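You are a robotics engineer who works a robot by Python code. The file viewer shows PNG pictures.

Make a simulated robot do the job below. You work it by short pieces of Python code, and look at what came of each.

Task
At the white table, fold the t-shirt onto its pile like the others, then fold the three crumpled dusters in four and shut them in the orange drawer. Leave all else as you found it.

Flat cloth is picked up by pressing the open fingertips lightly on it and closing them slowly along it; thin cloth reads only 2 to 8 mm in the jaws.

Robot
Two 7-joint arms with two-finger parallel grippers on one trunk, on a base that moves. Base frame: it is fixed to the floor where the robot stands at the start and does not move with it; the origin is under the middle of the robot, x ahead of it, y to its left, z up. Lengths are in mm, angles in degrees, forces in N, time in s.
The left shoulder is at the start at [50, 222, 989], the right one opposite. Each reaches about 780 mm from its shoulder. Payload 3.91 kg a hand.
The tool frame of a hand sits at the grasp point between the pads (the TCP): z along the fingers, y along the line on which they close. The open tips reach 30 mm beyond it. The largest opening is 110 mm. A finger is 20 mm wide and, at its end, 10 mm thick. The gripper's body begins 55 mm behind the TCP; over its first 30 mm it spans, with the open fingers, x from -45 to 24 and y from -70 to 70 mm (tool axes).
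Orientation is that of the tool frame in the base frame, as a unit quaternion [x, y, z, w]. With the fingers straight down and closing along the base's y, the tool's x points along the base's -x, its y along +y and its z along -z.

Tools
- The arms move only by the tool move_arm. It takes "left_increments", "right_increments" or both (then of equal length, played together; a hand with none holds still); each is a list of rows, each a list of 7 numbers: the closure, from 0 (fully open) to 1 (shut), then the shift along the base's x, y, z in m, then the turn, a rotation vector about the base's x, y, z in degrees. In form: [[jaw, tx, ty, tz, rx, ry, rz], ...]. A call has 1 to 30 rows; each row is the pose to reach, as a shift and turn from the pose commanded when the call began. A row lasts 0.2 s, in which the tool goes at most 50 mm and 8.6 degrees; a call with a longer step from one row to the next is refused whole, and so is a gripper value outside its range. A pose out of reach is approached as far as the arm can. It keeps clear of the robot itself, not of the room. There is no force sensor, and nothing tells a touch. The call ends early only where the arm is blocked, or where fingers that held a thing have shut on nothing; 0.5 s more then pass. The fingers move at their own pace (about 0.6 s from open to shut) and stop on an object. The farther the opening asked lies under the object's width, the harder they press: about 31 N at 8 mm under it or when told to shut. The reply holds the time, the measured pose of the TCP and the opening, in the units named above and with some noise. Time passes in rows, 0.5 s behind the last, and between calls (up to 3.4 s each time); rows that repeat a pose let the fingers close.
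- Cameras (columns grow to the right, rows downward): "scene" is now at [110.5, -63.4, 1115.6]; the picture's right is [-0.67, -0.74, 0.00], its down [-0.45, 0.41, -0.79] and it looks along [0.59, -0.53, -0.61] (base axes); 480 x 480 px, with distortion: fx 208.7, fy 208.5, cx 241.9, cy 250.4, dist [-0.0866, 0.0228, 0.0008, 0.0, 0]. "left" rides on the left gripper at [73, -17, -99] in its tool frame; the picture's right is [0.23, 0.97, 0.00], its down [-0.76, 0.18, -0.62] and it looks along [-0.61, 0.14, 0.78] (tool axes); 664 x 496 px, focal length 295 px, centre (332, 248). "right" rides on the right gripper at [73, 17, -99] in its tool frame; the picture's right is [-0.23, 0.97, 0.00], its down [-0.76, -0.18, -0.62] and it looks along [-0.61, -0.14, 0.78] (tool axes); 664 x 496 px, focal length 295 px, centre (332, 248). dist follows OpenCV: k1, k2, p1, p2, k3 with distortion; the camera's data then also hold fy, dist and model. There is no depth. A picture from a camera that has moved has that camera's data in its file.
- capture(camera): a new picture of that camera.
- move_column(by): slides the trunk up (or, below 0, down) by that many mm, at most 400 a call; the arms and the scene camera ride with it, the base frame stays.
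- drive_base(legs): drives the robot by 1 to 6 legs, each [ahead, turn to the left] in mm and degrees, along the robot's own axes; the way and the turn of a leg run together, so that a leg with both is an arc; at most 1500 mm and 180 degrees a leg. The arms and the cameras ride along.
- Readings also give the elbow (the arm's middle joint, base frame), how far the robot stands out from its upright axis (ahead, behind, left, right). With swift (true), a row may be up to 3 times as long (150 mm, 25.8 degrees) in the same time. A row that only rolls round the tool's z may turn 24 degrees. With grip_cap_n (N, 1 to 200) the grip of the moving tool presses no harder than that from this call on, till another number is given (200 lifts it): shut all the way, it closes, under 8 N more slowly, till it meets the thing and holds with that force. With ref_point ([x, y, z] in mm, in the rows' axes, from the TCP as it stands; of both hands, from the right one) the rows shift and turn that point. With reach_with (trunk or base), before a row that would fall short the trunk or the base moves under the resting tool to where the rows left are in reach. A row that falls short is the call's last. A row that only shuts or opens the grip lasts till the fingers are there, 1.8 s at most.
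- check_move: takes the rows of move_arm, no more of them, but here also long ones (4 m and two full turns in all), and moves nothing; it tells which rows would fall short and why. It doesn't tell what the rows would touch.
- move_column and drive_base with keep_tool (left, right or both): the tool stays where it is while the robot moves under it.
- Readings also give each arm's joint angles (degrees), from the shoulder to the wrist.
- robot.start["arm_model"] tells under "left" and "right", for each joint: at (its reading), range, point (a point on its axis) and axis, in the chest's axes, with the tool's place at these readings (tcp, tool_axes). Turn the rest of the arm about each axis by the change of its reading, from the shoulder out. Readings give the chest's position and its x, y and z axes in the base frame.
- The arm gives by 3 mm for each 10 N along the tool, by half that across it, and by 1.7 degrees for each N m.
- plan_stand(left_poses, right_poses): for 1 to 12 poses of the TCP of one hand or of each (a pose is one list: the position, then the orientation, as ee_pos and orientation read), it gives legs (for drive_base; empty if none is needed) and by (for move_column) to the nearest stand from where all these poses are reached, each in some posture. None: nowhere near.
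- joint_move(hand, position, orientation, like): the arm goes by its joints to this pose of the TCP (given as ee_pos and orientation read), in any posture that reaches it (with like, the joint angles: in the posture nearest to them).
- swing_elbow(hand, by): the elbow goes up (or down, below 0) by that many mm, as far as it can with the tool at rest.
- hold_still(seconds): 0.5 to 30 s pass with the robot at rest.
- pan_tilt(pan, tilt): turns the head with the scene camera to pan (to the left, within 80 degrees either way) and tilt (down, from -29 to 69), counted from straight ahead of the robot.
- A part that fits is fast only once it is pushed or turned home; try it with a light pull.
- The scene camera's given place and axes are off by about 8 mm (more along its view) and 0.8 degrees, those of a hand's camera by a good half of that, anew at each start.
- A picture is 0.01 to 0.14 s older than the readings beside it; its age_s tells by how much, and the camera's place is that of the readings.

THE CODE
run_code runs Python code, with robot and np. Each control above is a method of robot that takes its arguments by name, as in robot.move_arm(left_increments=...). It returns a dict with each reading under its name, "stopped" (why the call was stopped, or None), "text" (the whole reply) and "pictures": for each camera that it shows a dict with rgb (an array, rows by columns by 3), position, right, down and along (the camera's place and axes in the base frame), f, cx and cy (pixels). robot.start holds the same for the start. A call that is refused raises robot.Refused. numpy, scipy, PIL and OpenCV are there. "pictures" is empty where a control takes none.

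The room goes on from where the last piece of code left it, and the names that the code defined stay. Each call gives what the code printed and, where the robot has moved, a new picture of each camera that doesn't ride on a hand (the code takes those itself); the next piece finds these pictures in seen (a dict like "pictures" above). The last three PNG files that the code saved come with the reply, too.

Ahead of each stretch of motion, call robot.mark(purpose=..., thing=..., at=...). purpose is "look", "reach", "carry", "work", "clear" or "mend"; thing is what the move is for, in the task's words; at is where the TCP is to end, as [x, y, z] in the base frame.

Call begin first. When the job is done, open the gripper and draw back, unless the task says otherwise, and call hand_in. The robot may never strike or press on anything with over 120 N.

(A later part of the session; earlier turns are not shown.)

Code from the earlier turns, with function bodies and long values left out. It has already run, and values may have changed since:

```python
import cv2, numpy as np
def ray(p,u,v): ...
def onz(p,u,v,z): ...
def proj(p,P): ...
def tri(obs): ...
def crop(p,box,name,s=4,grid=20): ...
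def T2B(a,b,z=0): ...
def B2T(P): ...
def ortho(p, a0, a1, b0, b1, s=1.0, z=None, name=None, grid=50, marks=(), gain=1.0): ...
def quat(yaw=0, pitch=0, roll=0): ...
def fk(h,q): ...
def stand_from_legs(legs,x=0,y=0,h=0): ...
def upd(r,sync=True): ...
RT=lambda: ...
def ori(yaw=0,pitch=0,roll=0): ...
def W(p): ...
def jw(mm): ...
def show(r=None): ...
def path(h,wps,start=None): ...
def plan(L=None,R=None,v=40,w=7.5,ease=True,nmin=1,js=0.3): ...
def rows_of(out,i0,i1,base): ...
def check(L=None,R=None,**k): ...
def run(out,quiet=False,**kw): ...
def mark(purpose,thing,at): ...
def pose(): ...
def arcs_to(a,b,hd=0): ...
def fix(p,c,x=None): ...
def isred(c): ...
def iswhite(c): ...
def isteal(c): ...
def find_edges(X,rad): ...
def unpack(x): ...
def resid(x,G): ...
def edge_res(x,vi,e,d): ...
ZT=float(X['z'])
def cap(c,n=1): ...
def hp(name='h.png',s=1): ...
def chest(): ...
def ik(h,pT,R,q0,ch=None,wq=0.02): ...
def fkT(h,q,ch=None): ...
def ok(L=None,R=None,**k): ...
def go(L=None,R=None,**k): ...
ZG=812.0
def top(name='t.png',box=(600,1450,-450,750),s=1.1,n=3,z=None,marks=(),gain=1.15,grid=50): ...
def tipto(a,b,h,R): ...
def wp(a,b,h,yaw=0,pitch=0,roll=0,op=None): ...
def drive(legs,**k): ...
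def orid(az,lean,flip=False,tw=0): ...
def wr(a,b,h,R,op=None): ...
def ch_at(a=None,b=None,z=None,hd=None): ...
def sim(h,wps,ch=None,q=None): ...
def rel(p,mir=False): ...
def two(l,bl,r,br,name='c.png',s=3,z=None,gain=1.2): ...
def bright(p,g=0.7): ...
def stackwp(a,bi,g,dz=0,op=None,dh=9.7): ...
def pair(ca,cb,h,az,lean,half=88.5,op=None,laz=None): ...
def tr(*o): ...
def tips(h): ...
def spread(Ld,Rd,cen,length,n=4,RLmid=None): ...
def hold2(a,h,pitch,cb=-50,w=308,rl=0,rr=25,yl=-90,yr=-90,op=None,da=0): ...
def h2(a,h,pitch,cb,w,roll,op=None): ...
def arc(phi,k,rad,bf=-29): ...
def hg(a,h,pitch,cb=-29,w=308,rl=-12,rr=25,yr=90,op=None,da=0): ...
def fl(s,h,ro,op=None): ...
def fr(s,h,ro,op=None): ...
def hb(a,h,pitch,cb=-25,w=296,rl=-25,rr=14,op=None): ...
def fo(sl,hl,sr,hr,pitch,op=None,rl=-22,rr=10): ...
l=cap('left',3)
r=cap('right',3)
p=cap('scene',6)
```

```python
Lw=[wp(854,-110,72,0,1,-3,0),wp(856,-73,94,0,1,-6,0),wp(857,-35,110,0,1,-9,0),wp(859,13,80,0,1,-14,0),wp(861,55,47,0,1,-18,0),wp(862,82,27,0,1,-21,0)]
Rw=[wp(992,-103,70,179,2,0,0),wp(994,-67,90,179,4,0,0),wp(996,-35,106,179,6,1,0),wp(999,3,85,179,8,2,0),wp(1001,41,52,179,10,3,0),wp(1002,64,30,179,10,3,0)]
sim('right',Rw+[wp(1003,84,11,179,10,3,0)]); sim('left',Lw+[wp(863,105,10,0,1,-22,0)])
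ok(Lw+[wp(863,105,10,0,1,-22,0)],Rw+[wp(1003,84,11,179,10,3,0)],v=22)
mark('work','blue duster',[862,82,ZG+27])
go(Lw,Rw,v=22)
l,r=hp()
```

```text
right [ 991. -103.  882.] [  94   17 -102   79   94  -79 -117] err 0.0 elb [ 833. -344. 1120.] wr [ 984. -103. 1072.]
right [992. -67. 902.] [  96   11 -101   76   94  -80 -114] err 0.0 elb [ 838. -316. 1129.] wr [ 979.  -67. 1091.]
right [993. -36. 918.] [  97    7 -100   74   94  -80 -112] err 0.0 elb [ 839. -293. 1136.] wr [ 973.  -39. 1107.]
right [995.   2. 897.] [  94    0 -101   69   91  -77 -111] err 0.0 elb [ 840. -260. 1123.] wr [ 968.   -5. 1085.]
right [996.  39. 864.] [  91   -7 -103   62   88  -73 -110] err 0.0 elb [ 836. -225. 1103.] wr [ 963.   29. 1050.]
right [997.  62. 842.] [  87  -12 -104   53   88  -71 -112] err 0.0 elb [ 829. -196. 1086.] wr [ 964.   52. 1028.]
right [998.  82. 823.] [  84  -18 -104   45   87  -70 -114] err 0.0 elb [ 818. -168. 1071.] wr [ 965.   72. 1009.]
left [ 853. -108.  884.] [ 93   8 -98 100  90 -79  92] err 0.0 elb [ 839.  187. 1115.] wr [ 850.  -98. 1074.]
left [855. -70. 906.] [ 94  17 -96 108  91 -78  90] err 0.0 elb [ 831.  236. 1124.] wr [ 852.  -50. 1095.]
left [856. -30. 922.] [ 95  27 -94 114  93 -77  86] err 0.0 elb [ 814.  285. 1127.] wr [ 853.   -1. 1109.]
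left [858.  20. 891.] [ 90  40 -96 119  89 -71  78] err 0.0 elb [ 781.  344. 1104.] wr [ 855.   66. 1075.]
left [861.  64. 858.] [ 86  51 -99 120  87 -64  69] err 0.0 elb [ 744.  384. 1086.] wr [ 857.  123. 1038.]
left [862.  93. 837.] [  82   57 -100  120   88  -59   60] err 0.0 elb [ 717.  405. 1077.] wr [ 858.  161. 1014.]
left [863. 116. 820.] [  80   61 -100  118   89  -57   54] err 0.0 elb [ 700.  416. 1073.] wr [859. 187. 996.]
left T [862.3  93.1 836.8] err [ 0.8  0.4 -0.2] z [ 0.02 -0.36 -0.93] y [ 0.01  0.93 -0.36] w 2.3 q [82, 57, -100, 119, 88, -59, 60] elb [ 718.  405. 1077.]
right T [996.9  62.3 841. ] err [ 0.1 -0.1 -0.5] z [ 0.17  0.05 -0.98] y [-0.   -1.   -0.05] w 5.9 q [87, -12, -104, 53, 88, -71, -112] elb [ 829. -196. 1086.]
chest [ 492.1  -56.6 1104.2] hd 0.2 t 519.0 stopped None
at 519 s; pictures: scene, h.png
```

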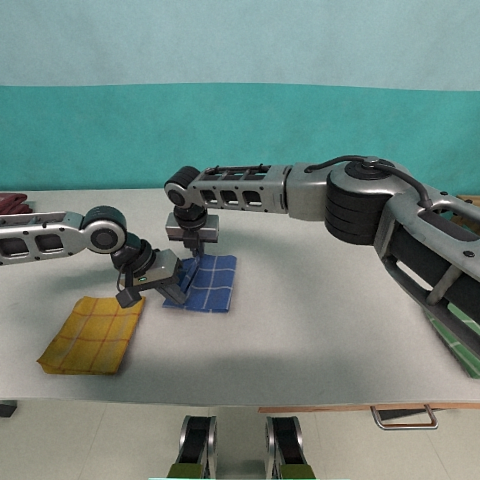

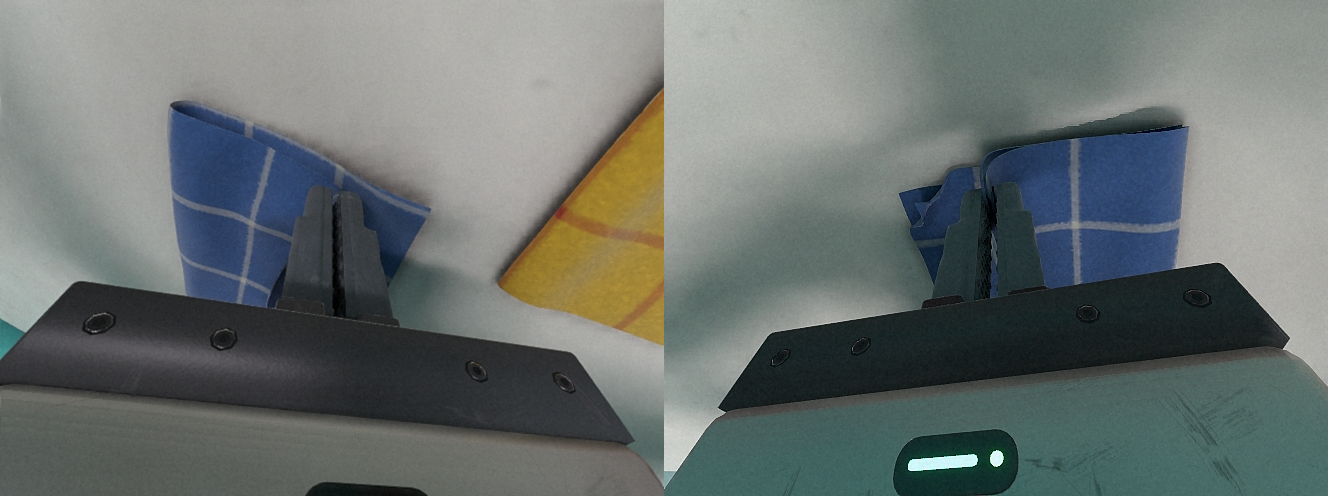

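```python
l=cap('left',2);r=cap('right',2)
two(l,(820,960,-60,160),r,(920,1060,-60,160),s=3.2,z=ZT+4)
crop(r,(210,110,400,310),'b.png',4)
p=top(box=(780,1080,-120,220),s=3,n=5)
```

```text
at 519 s; pictures: c.png, b.png, t.png
```

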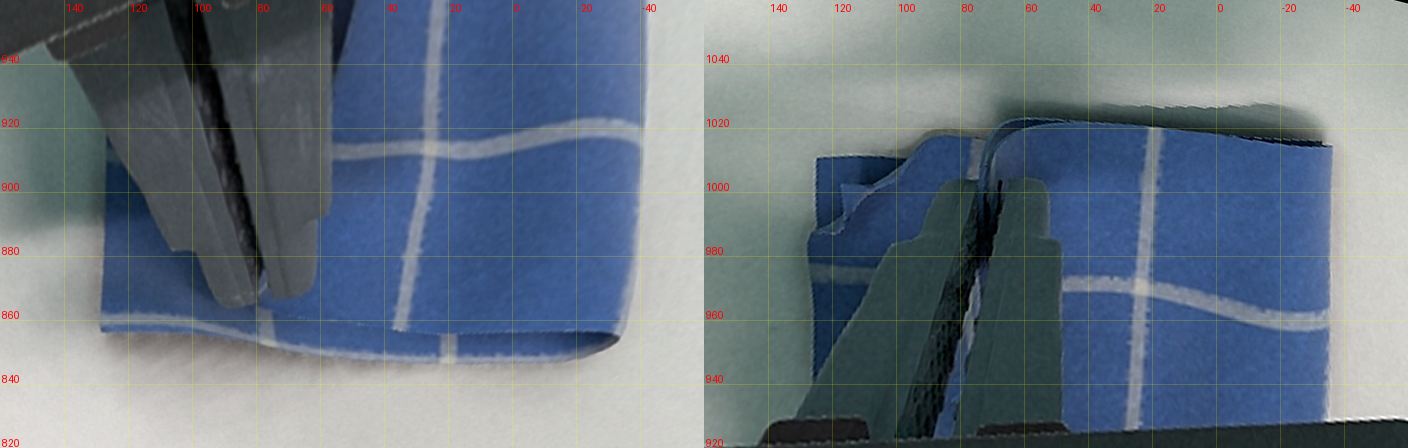

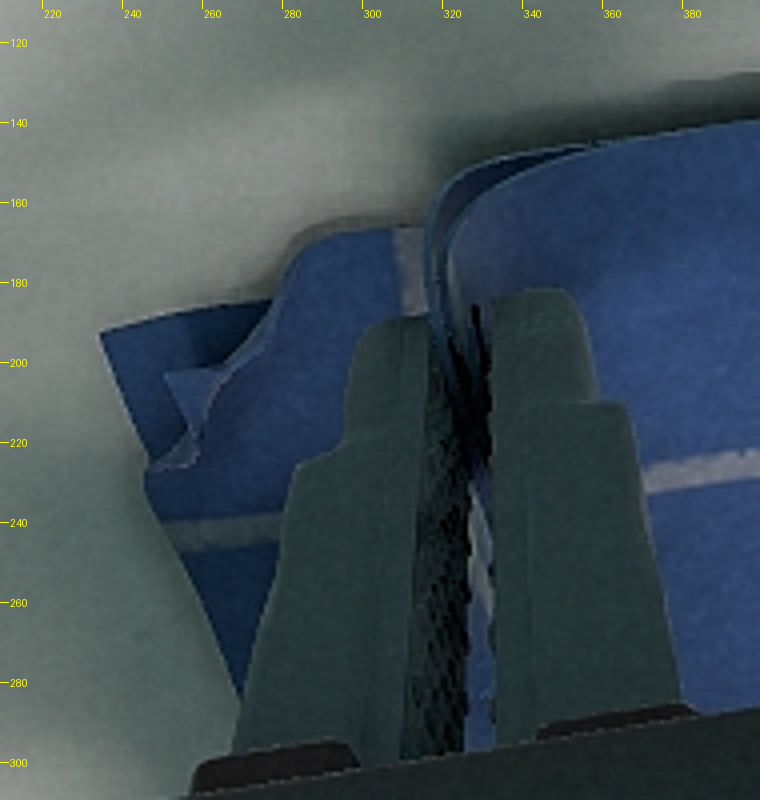

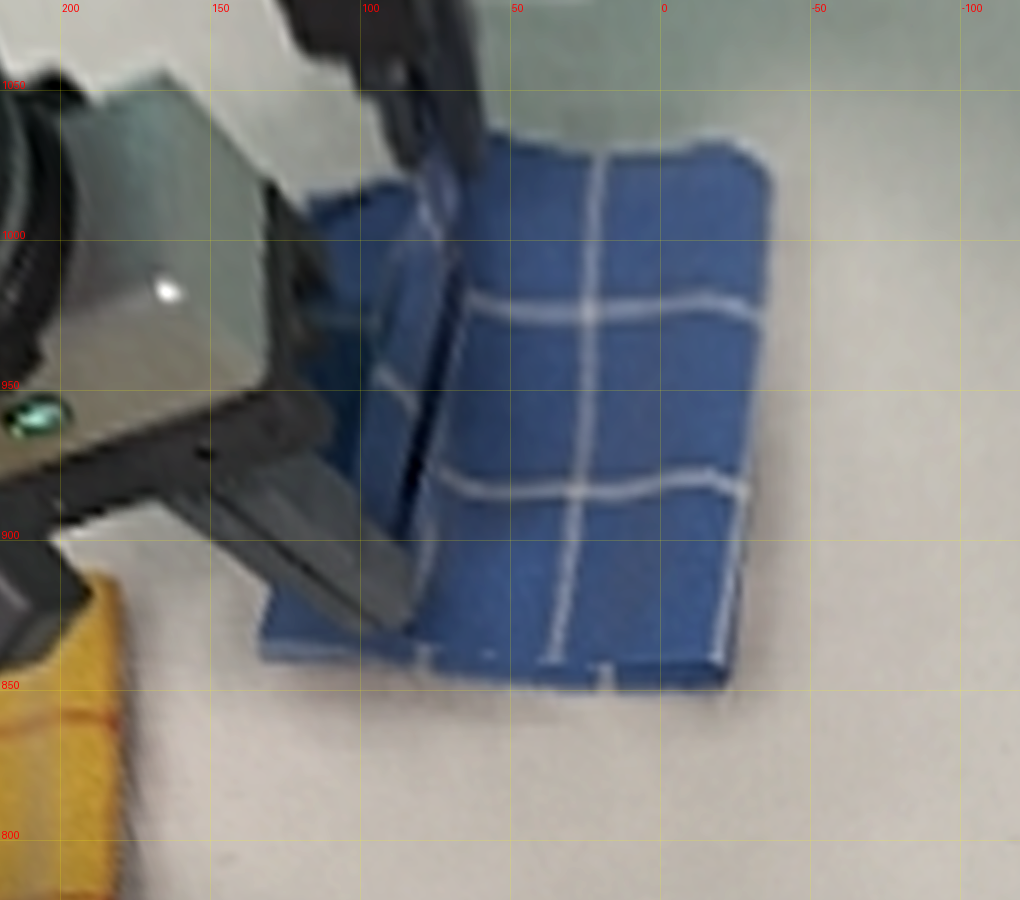

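```python
mark('work','blue duster',[862,82,ZG+10])
Lw=[wp(862,83,10,0,1,-22,0)]
Rw=[wp(999,75,11,179,10,3,0)]
go(Lw,Rw,v=12,ease=False,quiet=True)
mark('clear','blue duster',[862,115,ZG+70])
Lw=[wp(862,109,20,0,1,-24,55),wp(862,122,40,0,1,-20,60),wp(858,126,75,0,1,-14,60)]
Rw=[wp(999,101,14,179,10,3,55),wp(999,108,38,179,10,3,58),wp(996,108,75,179,10,3,58)]
ok(Lw,Rw,v=[15,15,25],js=0.15)
go(Lw,Rw,v=[15,15,25],js=0.15,ease=False)
l,r=hp()
```

```text
left T [857.1 133.5 885.4] err [-0.4  0.3 -0.7] z [ 0.02 -0.24 -0.97] y [ 0.    0.97 -0.24] w 60.5 q [91, 62, -98, 123, 92, -71, 59] elb [ 697.  420. 1104.]
right T [990.3 106.5 886. ] err [-0.5  0.1 -0.5] z [ 0.17  0.05 -0.98] y [-0.   -1.   -0.05] w 58.9 q [91, -22, -101, 42, 92, -76, -115] elb [ 812. -150. 1105.]
chest [ 492.2  -56.5 1104. ] hd 0.2 t 521.7 stopped None
at 522 s; pictures: scene, h.png
```

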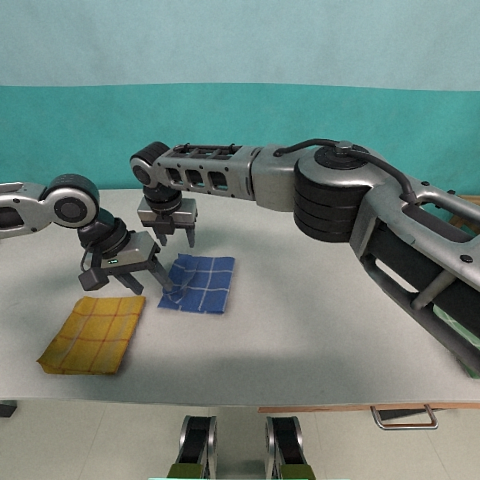

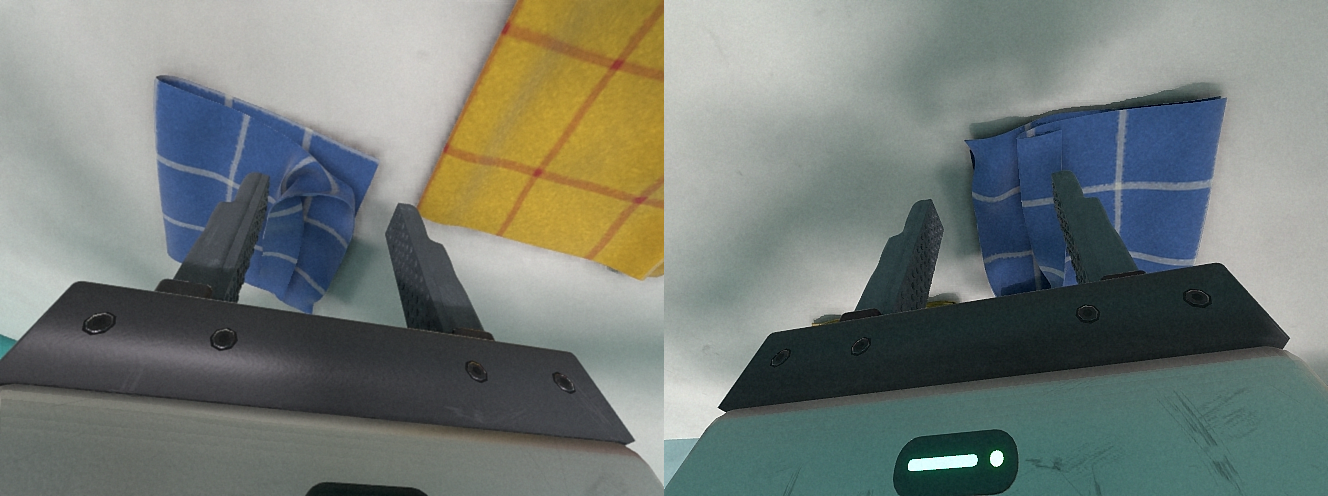

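```python
l=cap('left',2);r=cap('right',2)
crop(l,(140,60,400,330),'a.png',4); crop(r,(270,80,580,310),'b.png',4)
p=top(box=(800,1060,-80,200),s=3.5,n=6)
```

```text
at 522 s; pictures: a.png, b.png, t.png
```

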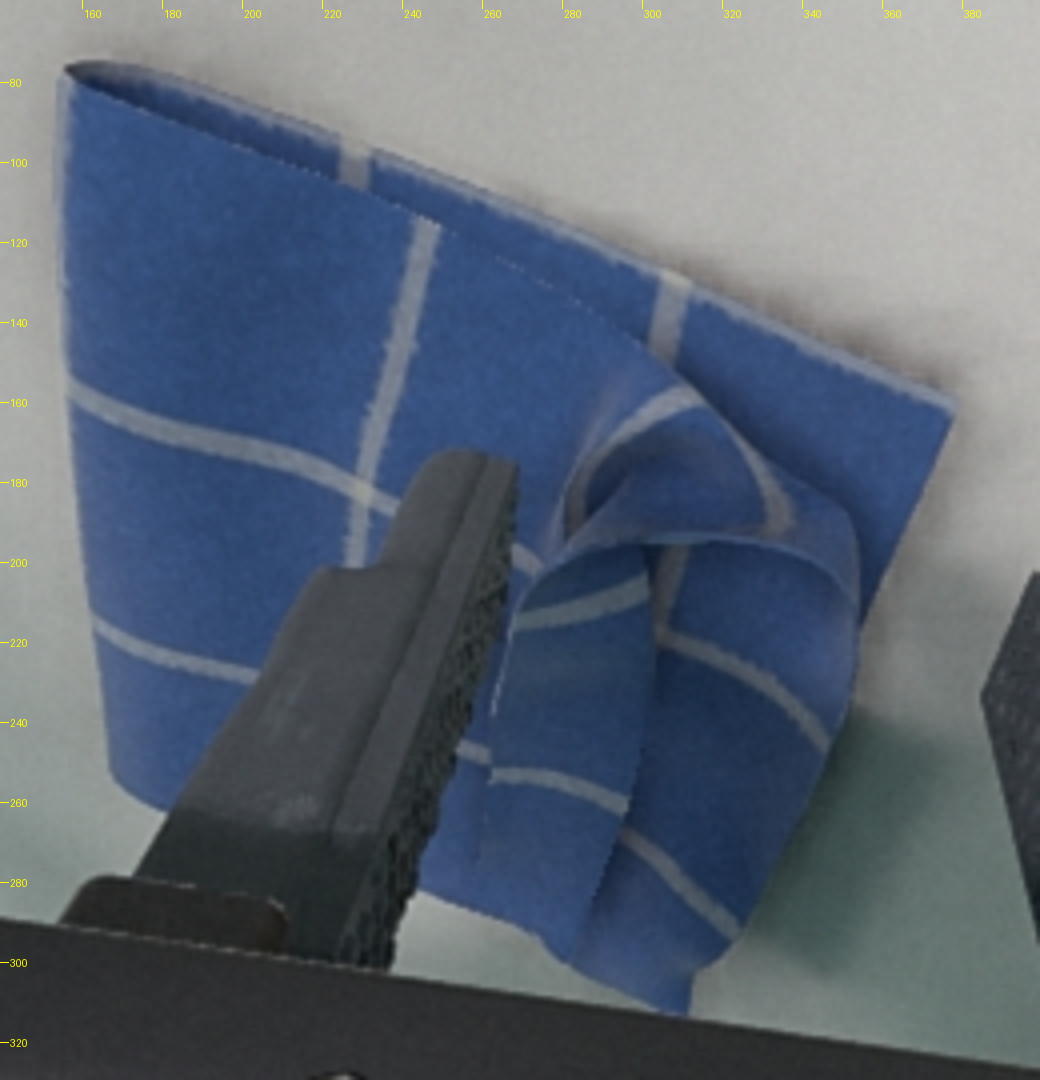

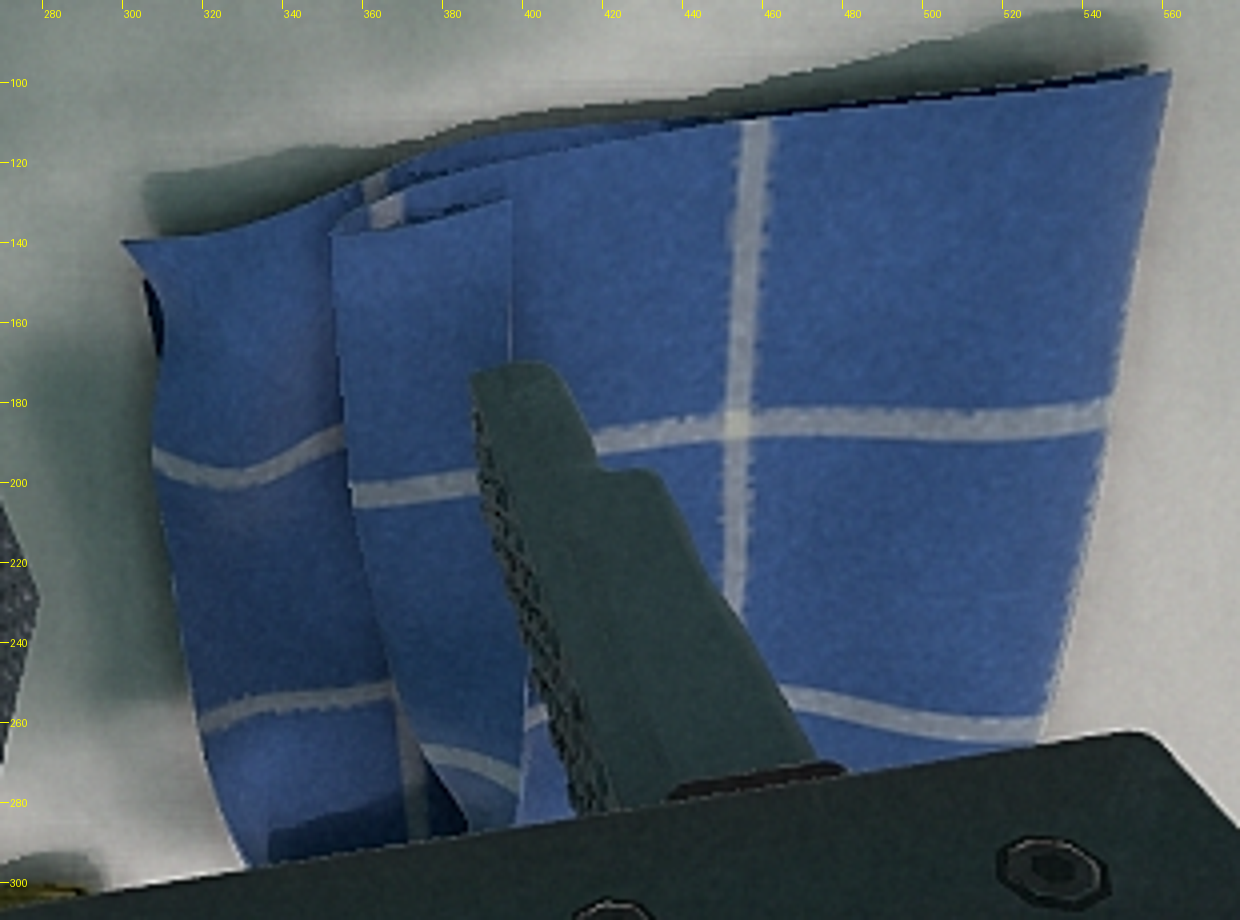

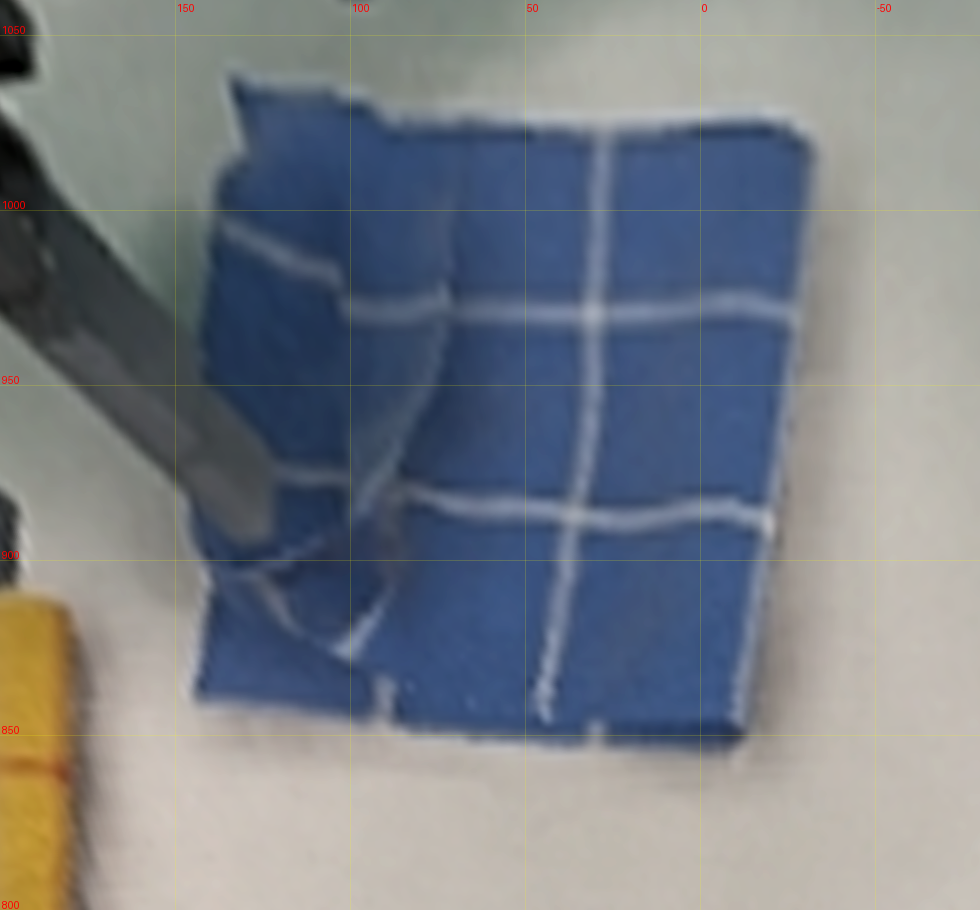

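```python
tr((l,268,216),(r,399,276)); tr((l,301,207),(r,376,268)); tr((l,296,260),(r,357,202)); tr((l,231,182),(r,453,250))
tr((l,346,246),(r,320,259)); tr((l,324,293),(r,308,194)); tr((l,312,313),(r,300,140)); tr((l,282,300),(r,353,138))
print(np.round(B2T(onz(l,378,161,ZT+3))), np.round(B2T(onz(l,156,76,ZT+8))), np.round(B2T(onz(r,562,97,ZT+10))))
sp=cap('scene',6)
uv=proj(sp,T2B(895,128,ZT)[None]) if False else None
crop(sp,(140,240,250,325),'s.png',9)
```

```text
[911.  78.  28.] [[0.6, 0.2], [0.5, 0.1]]
[908.  96.   7.] [[-0.1, -0.1], [-0.2, -0.0]]
[967. 100.   3.] [[0.6, 0.3], [0.8, 0.0]]
[911.  33.   0.] [[-0.5, -0.2], [-0.6, -0.1]]
[927. 139.  11.] [[0.1, 0.0], [0.0, -0.0]]
[984. 133.  14.] [[-0.1, -0.1], [-0.2, 0.0]]
[1020.  128.   12.] [[0.6, 0.4], [1.0, -0.0]]
[1014.   95.   13.] [[-0.6, -0.3], [-1.1, 0.0]]
[856. 141. 785.] [845. -17. 790.] [1010.  -29.  792.]
at 522 s; pictures: s.png
```

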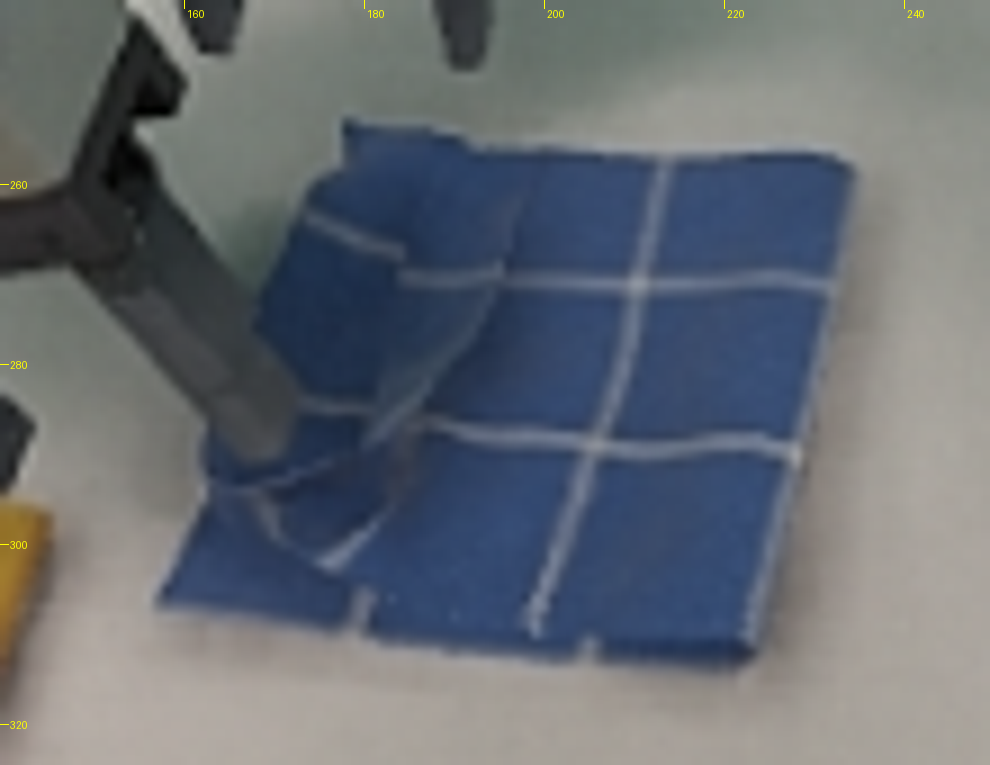

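```python
Lw=[wp(865,120,75,-25,1,-10,45),wp(900,85,55,-65,0,-6,20),wp(935,52,24,-90,0,-4,0),wp(935,54,7,-90,0,-4,0)]
Rw=[wp(985,-20,100,160,6,2,56),wp(920,-200,125,120,3,0,52),wp(830,-320,130,92,0,0,50),wp(820,-330,130,90,0,0,50)]
sim('left',Lw); sim('right',Rw)
mark('mend','blue duster',[935,54,ZG+7])
go(Lw,Rw,v=[40,42,40,12])
l,r=hp()
```

```text
left [864. 125. 887.] [ 92  57 -99 121  91 -74  38] err 0.0 elb [ 718.  407. 1108.] wr [ 861.  158. 1074.]
left [900.  88. 867.] [  91   44 -100  111   90  -75    1] err 0.0 elb [ 768.  360. 1103.] wr [ 900.  108. 1056.]
left [935.  54. 836.] [  88   33 -102   98   88  -74  -25] err 0.0 elb [ 800.  314. 1089.] wr [ 935.   67. 1025.]
left [935.  56. 819.] [  86   33 -103   98   86  -72  -25] err 0.0 elb [ 800.  314. 1081.] wr [ 935.   69. 1008.]
right [982. -21. 912.] [  97    5 -101   75   95  -78  -91] err 0.0 elb [ 839. -287. 1137.] wr [ 962.  -28. 1101.]
right [ 918. -200.  937.] [ 105   40 -104  109   97  -81  -53] err 0.0 elb [ 777. -455. 1161.] wr [ 909. -200. 1127.]
right [ 830. -320.  942.] [ 109   70 -105  128   97  -88  -35] err 0.0 elb [ 658. -552. 1138.] wr [ 830. -320. 1132.]
right [ 820. -330.  942.] [ 110   73 -105  130   97  -89  -34] err 0.0 elb [ 643. -558. 1134.] wr [ 820. -330. 1132.]
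left T [935.2  56.3 818.5] err [ 0.2  0.2 -0.4] z [-0.   -0.07 -1.  ] y [ 1. -0. -0.] w 0.0 q [85, 33, -102, 97, 86, -73, -26] elb [ 798.  314. 1078.]
right T [ 819.7 -329.7  941.5] err [-0.3  0.3 -0.5] z [ 0.01  0.   -1.  ] y [-1.   -0.01 -0.01] w 49.9 q [109, 74, -105, 130, 96, -89, -34] elb [ 642. -558. 1133.]
chest [ 492.   -56.5 1104.4] hd 0.2 t 525.1 stopped None
at 525 s; pictures: scene, h.png
```

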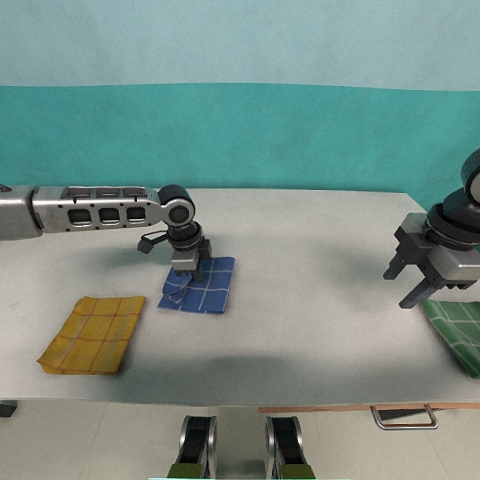

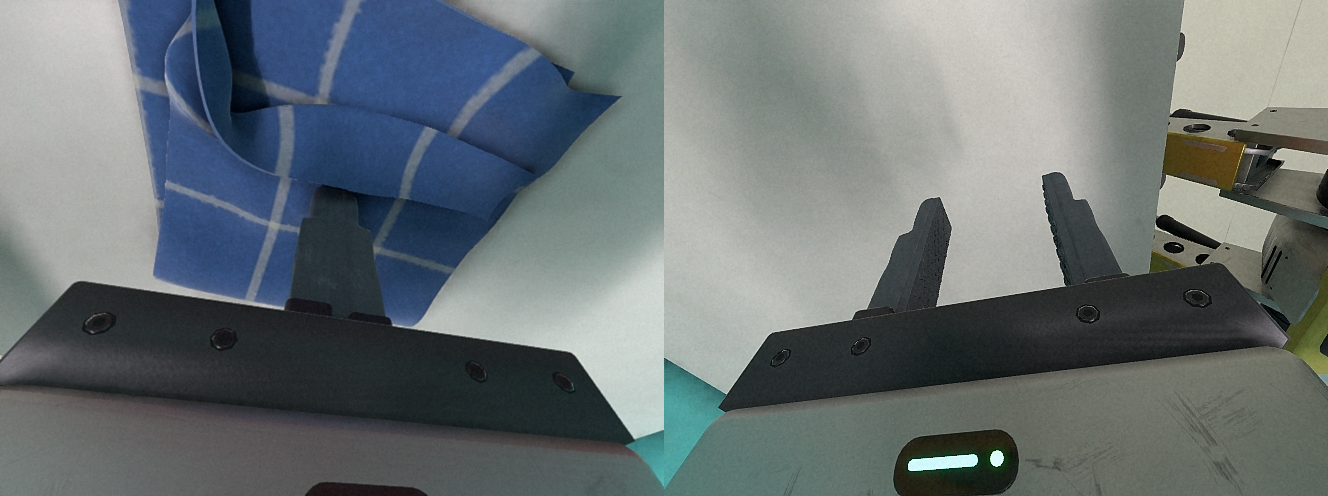

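```python
mark('mend','blue duster',[936,112,ZG+6])
go([wp(935,75,5.5,-90,0,-4,0),wp(936,104,5.5,-90,0,-4,0),wp(937,110,6,-90,0,-3,45),wp(938,112,6,-90,0,-2,105)],v=14,js=0.12,ease=False)
l,r=hp()
```

```text
left T [938.4 112.7 817.3] err [ 0.4 -0.4 -0.7] z [-0.   -0.04 -1.  ] y [ 1. -0. -0.] w 104.5 q [86, 41, -103, 99, 86, -73, -32] elb [ 777.  346. 1084.]
right T [ 820.  -329.9  941.3] err [ 0.   0.1 -0.7] z [ 0.  0. -1.] y [-1.   -0.01 -0.  ] w 49.9 q [109, 74, -105, 130, 96, -89, -34] elb [ 643. -558. 1132.]
chest [ 492.1  -56.7 1103.7] hd 0.2 t 527.5 stopped None
at 528 s; pictures: scene, h.png
```

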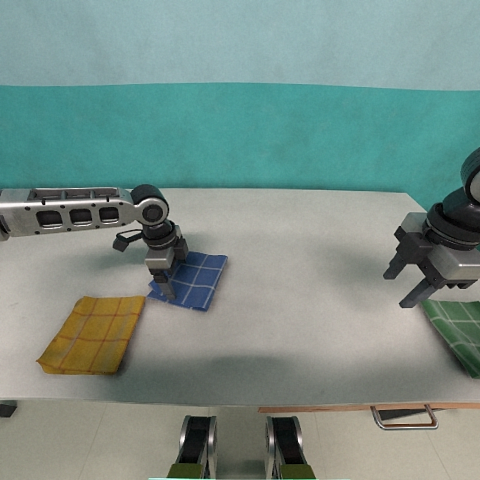

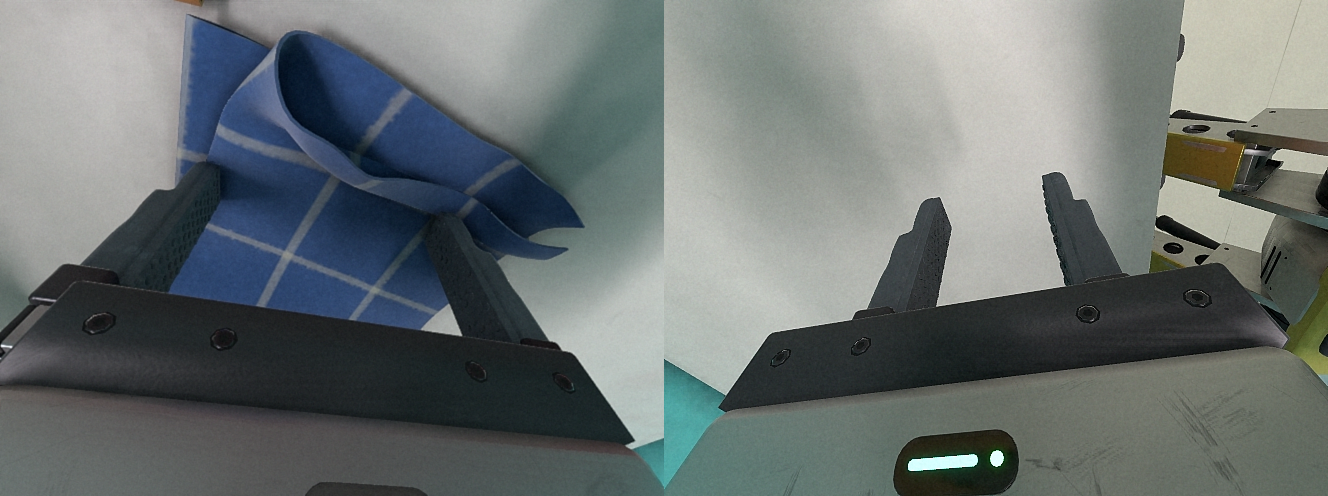

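```python
l=cap('left',2)
sp=cap('scene',6); crop(sp,(130,230,250,325),'s.png',9)
ortho(l,840,1060,40,220,4,z=ZT+8,name='a.png',grid=20,gain=1.3)
crop(l,(150,0,620,330),'b.png',2.5)
```

```text
at 528 s; pictures: s.png, a.png, b.png
```

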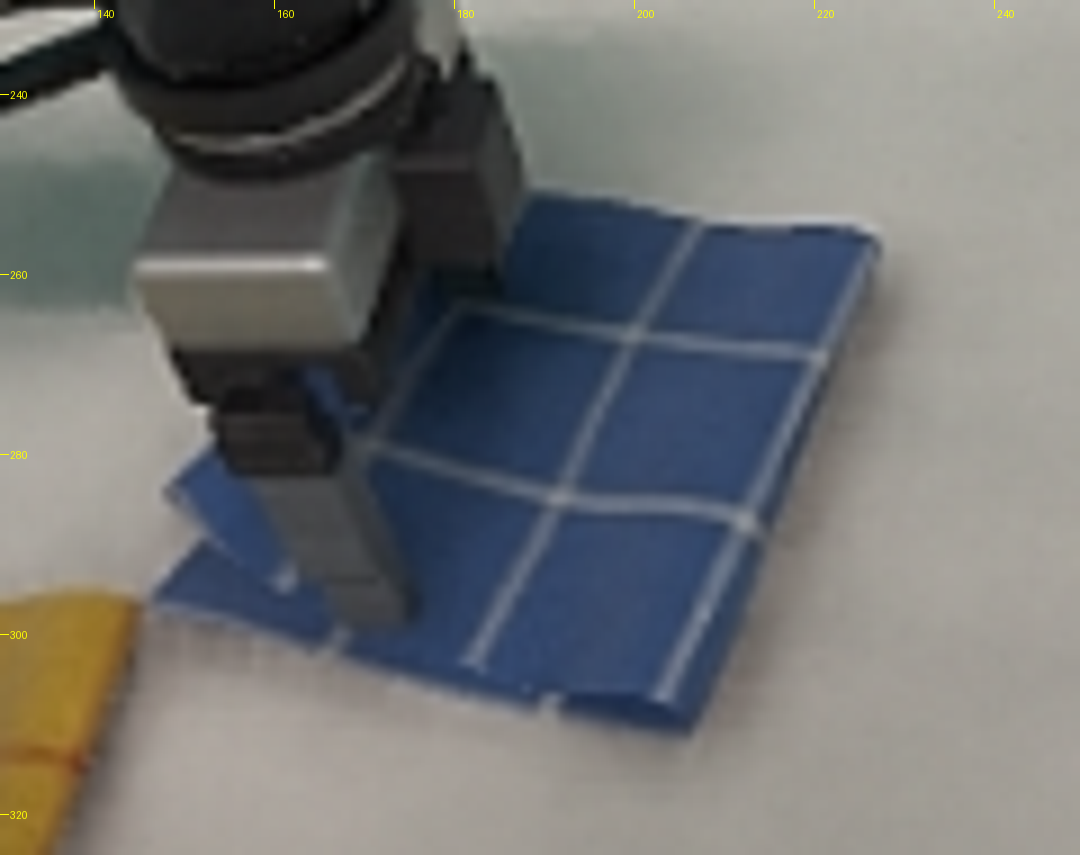

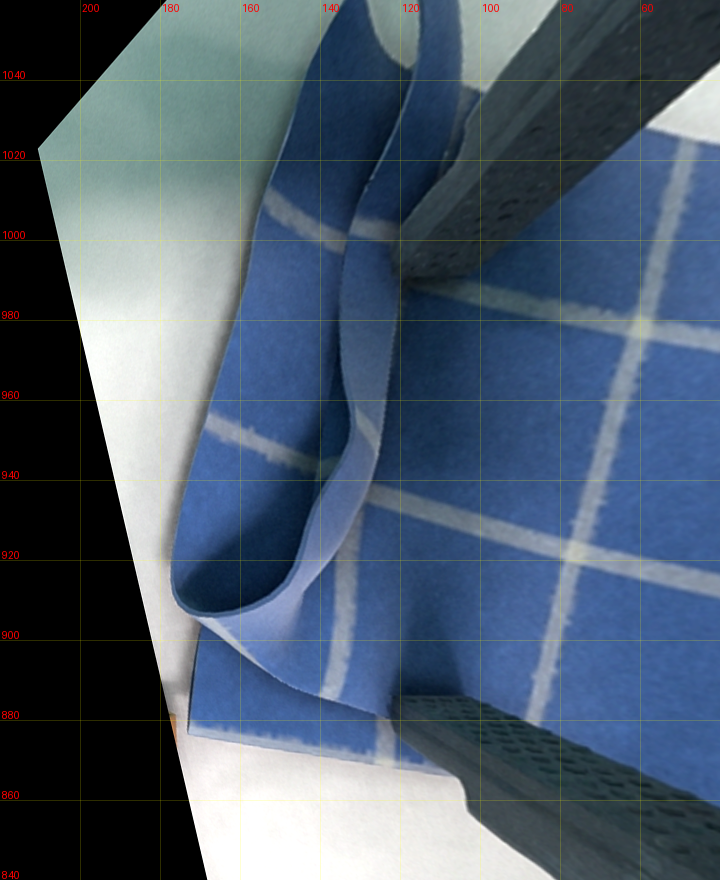

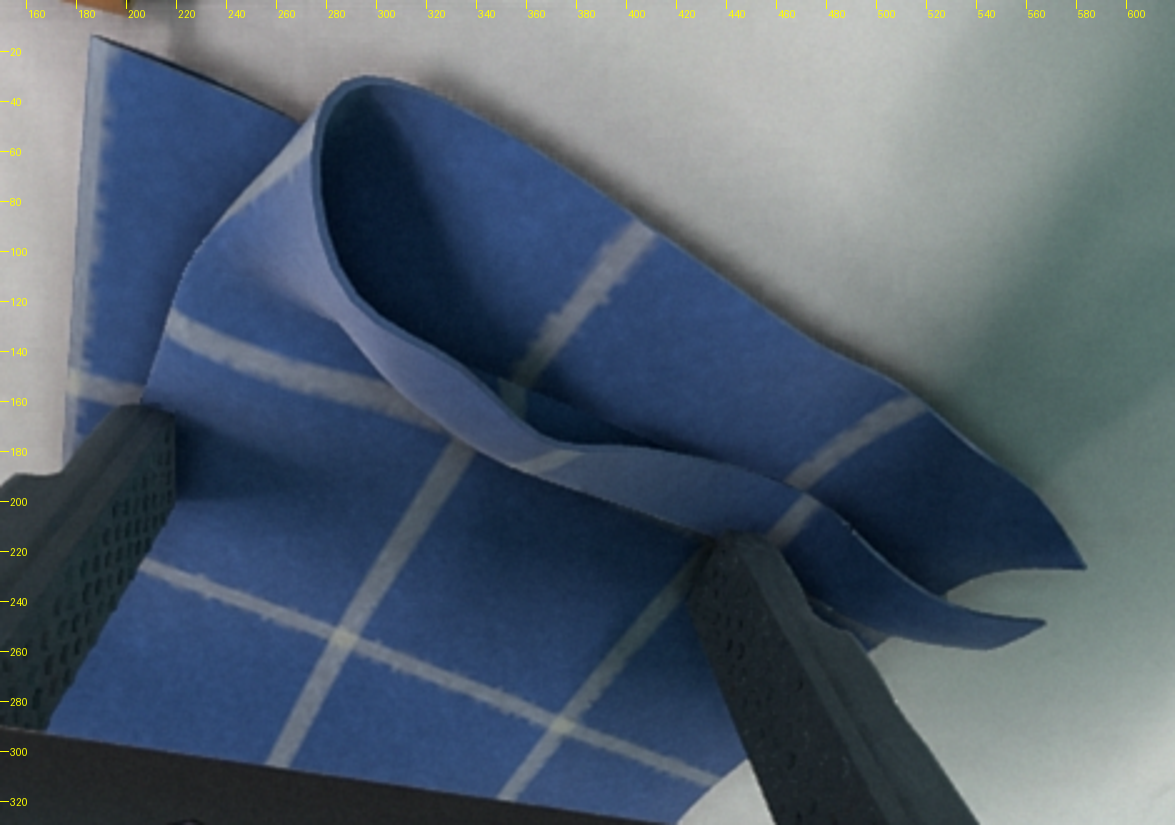

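```python
mark('mend','blue duster',[966,148,ZG+7])
go([wp(952,110,22,-95,0,-3,80),wp(963,128,24,-100,0,-4,70),wp(966,142,15,-101,0,-4,70),wp(967,146,6.5,-101,0,-4,70)],v=[14,14,12,8],js=0.15,ease=False,quiet=True)
l=cap('left',2); crop(l,(100,0,620,330),'b.png',2)
go([wp(966,146,25,-99,0,-3,70),wp(955,125,70,-85,0,0,70)],v=[15,30],ease=False)
l,r=hp()
```

```text
left T [955.  124.9 881.4] err [-0.  -0.1 -0.6] z [ 0.  0. -1.] y [1.   0.09 0.01] w 68.6 q [93, 41, -101, 98, 91, -81, -29] elb [ 777.  349. 1114.]
right T [ 820.  -329.8  941.2] err [-0.   0.2 -0.8] z [ 0.  0. -1.] y [-1.   -0.01 -0.  ] w 49.9 q [109, 74, -105, 130, 96, -89, -34] elb [ 643. -558. 1132.]
chest [ 492.1  -56.6 1103.7] hd 0.2 t 530.8 stopped None
at 531 s; pictures: scene, b.png, h.png
```

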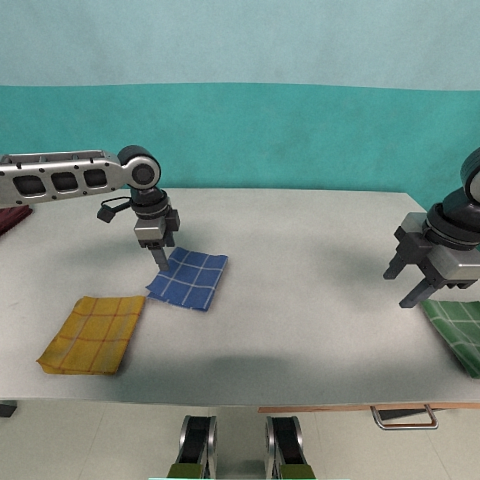

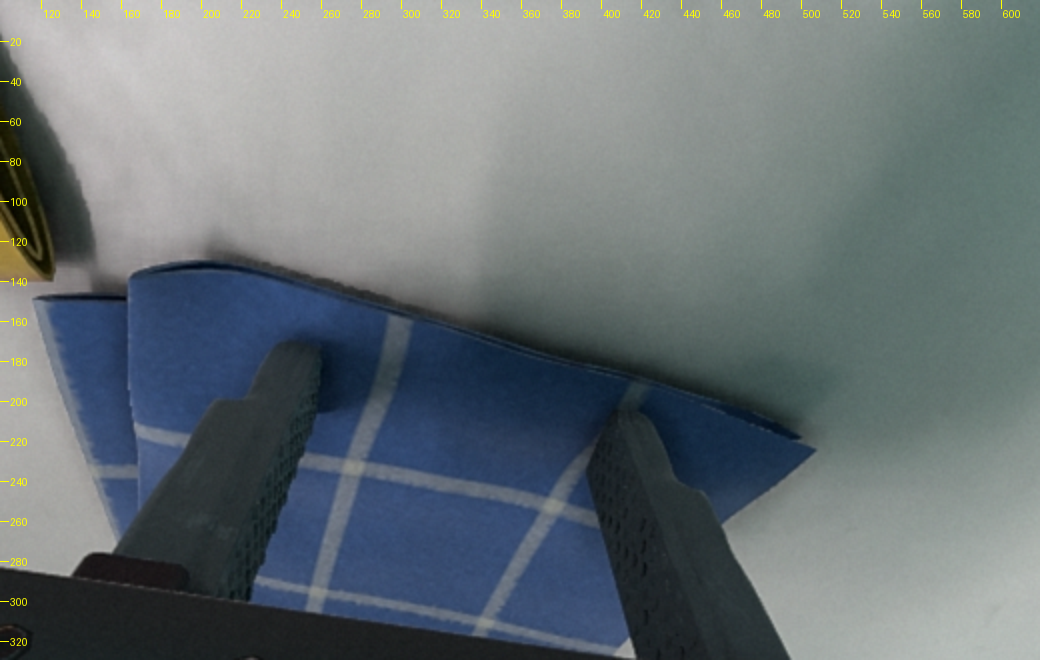

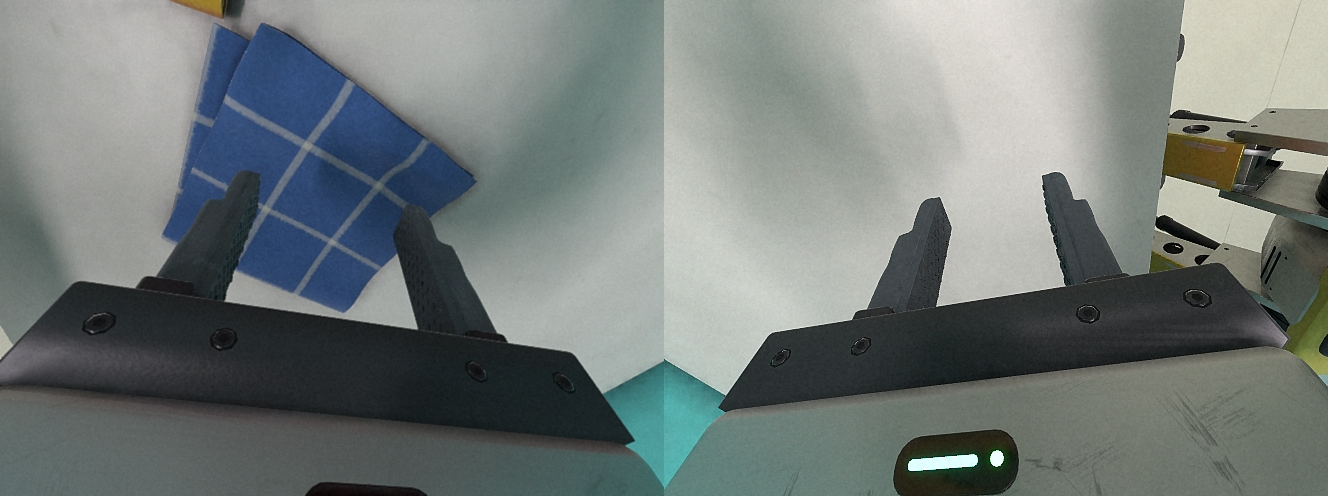

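```python
l=cap('left',2)
ortho(l,820,1080,-40,220,3.5,z=ZT+4,name='a.png',grid=20,gain=1.3)
sp=top(box=(820,1080,-40,220),s=3.5,n=6,grid=20,z=ZT+4)
crop(sp,(240,380,480,480),'s.png',5)
print(np.round(B2T(np.array(sp['position']))))
```

```text
[ 615.  -53. 1214.]
at 531 s; pictures: a.png, t.png, s.png
```

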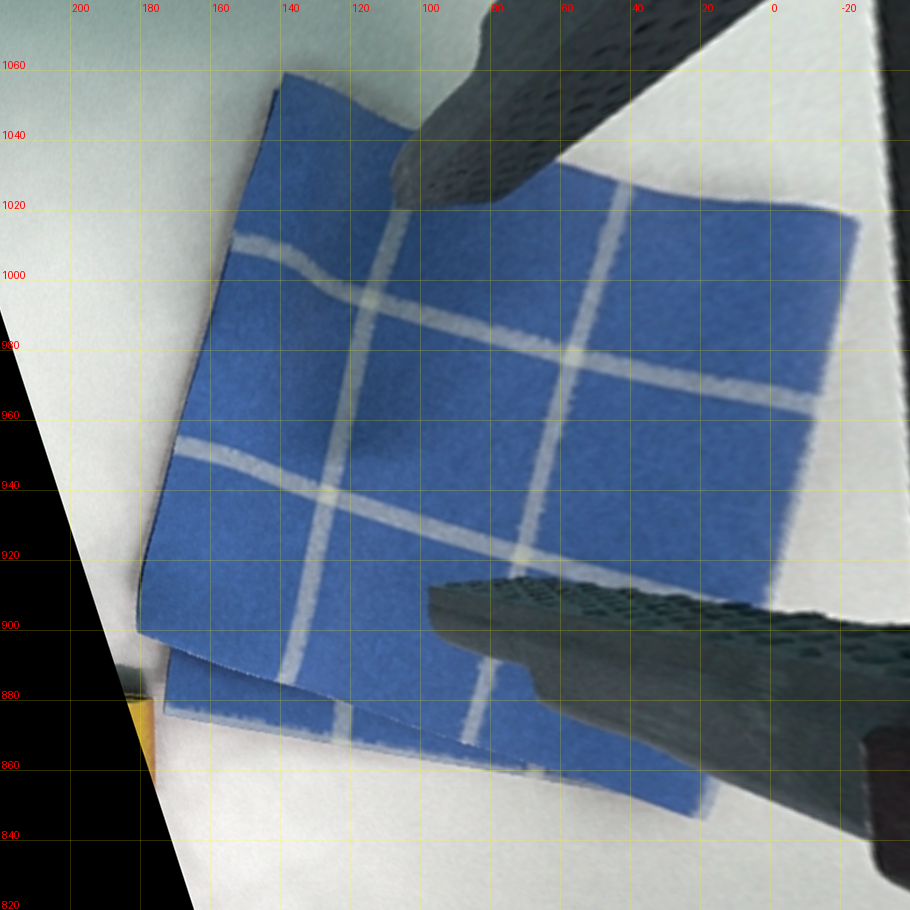

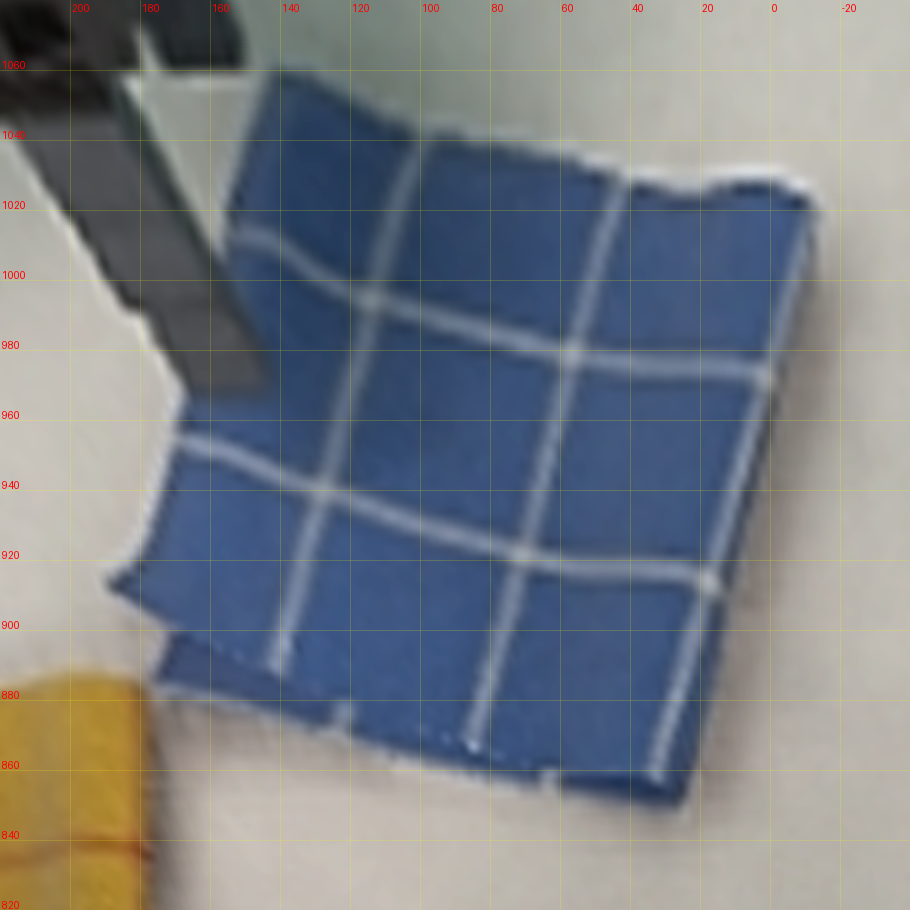

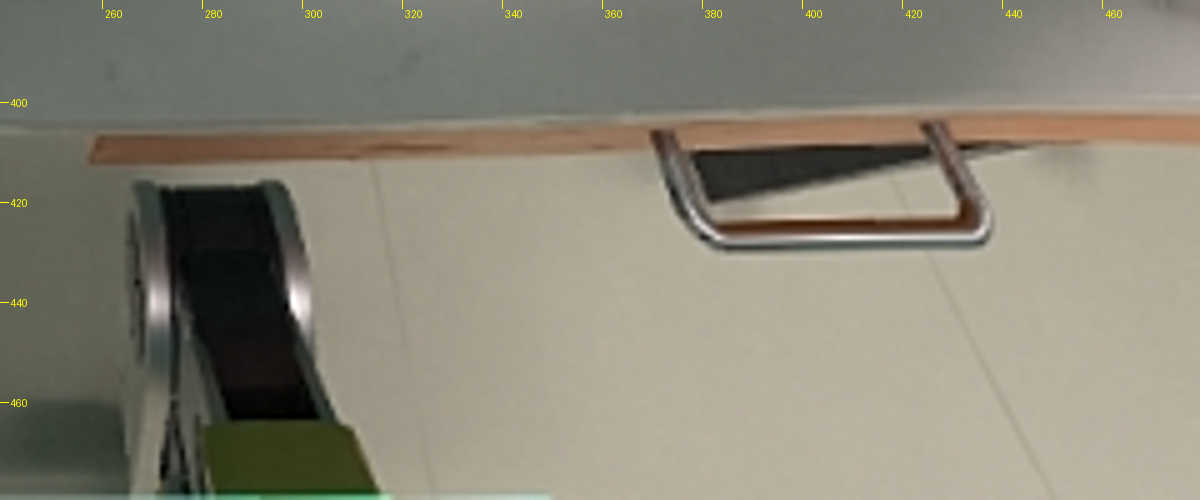

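```python
mark('reach','blue duster',[943,66,ZG+1])
go([wp(946,78,30,-99,0,0,90),wp(943,66,9,-103,0,0,95),wp(943,66,1.2,-103,0,0,95)],v=[35,22,8],ease=False)
mark('carry','blue duster',[792,-130,ZG+1])
go([wp(792,-130,1.2,-90,0,0,95)],v=24)
l,r=hp()
```

```text
left T [943.8  65.7 814. ] err [ 0.8 -0.3  0.8] z [ 0. -0. -1.] y [ 0.98 -0.22  0.  ] w 94.4 q [86, 32, -104, 94, 85, -74, -39] elb [ 804.  306. 1081.]
right T [ 819.8 -329.9  941.5] err [-0.2  0.1 -0.5] z [ 0.  0. -1.] y [-1.   -0.01 -0.  ] w 49.9 q [109, 74, -105, 130, 96, -89, -34] elb [ 643. -558. 1133.]
chest [ 491.7  -56.6 1105.1] hd 0.2 t 532.1 stopped None
left T [ 792.6 -129.5  814. ] err [0.6 0.5 0.8] z [ 0. -0. -1.] y [1. 0. 0.] w 94.8 q [82, 1, -102, 102, 79, -79, 13] elb [ 835.  151. 1060.]
right T [ 820.  -329.8  941.5] err [-0.   0.2 -0.5] z [ 0.  0. -1.] y [-1.   -0.01 -0.  ] w 49.9 q [109, 74, -105, 130, 96, -89, -34] elb [ 643. -558. 1133.]
chest [ 491.9  -56.5 1104.4] hd 0.2 t 534.9 stopped None
at 535 s; pictures: scene, h.png
```

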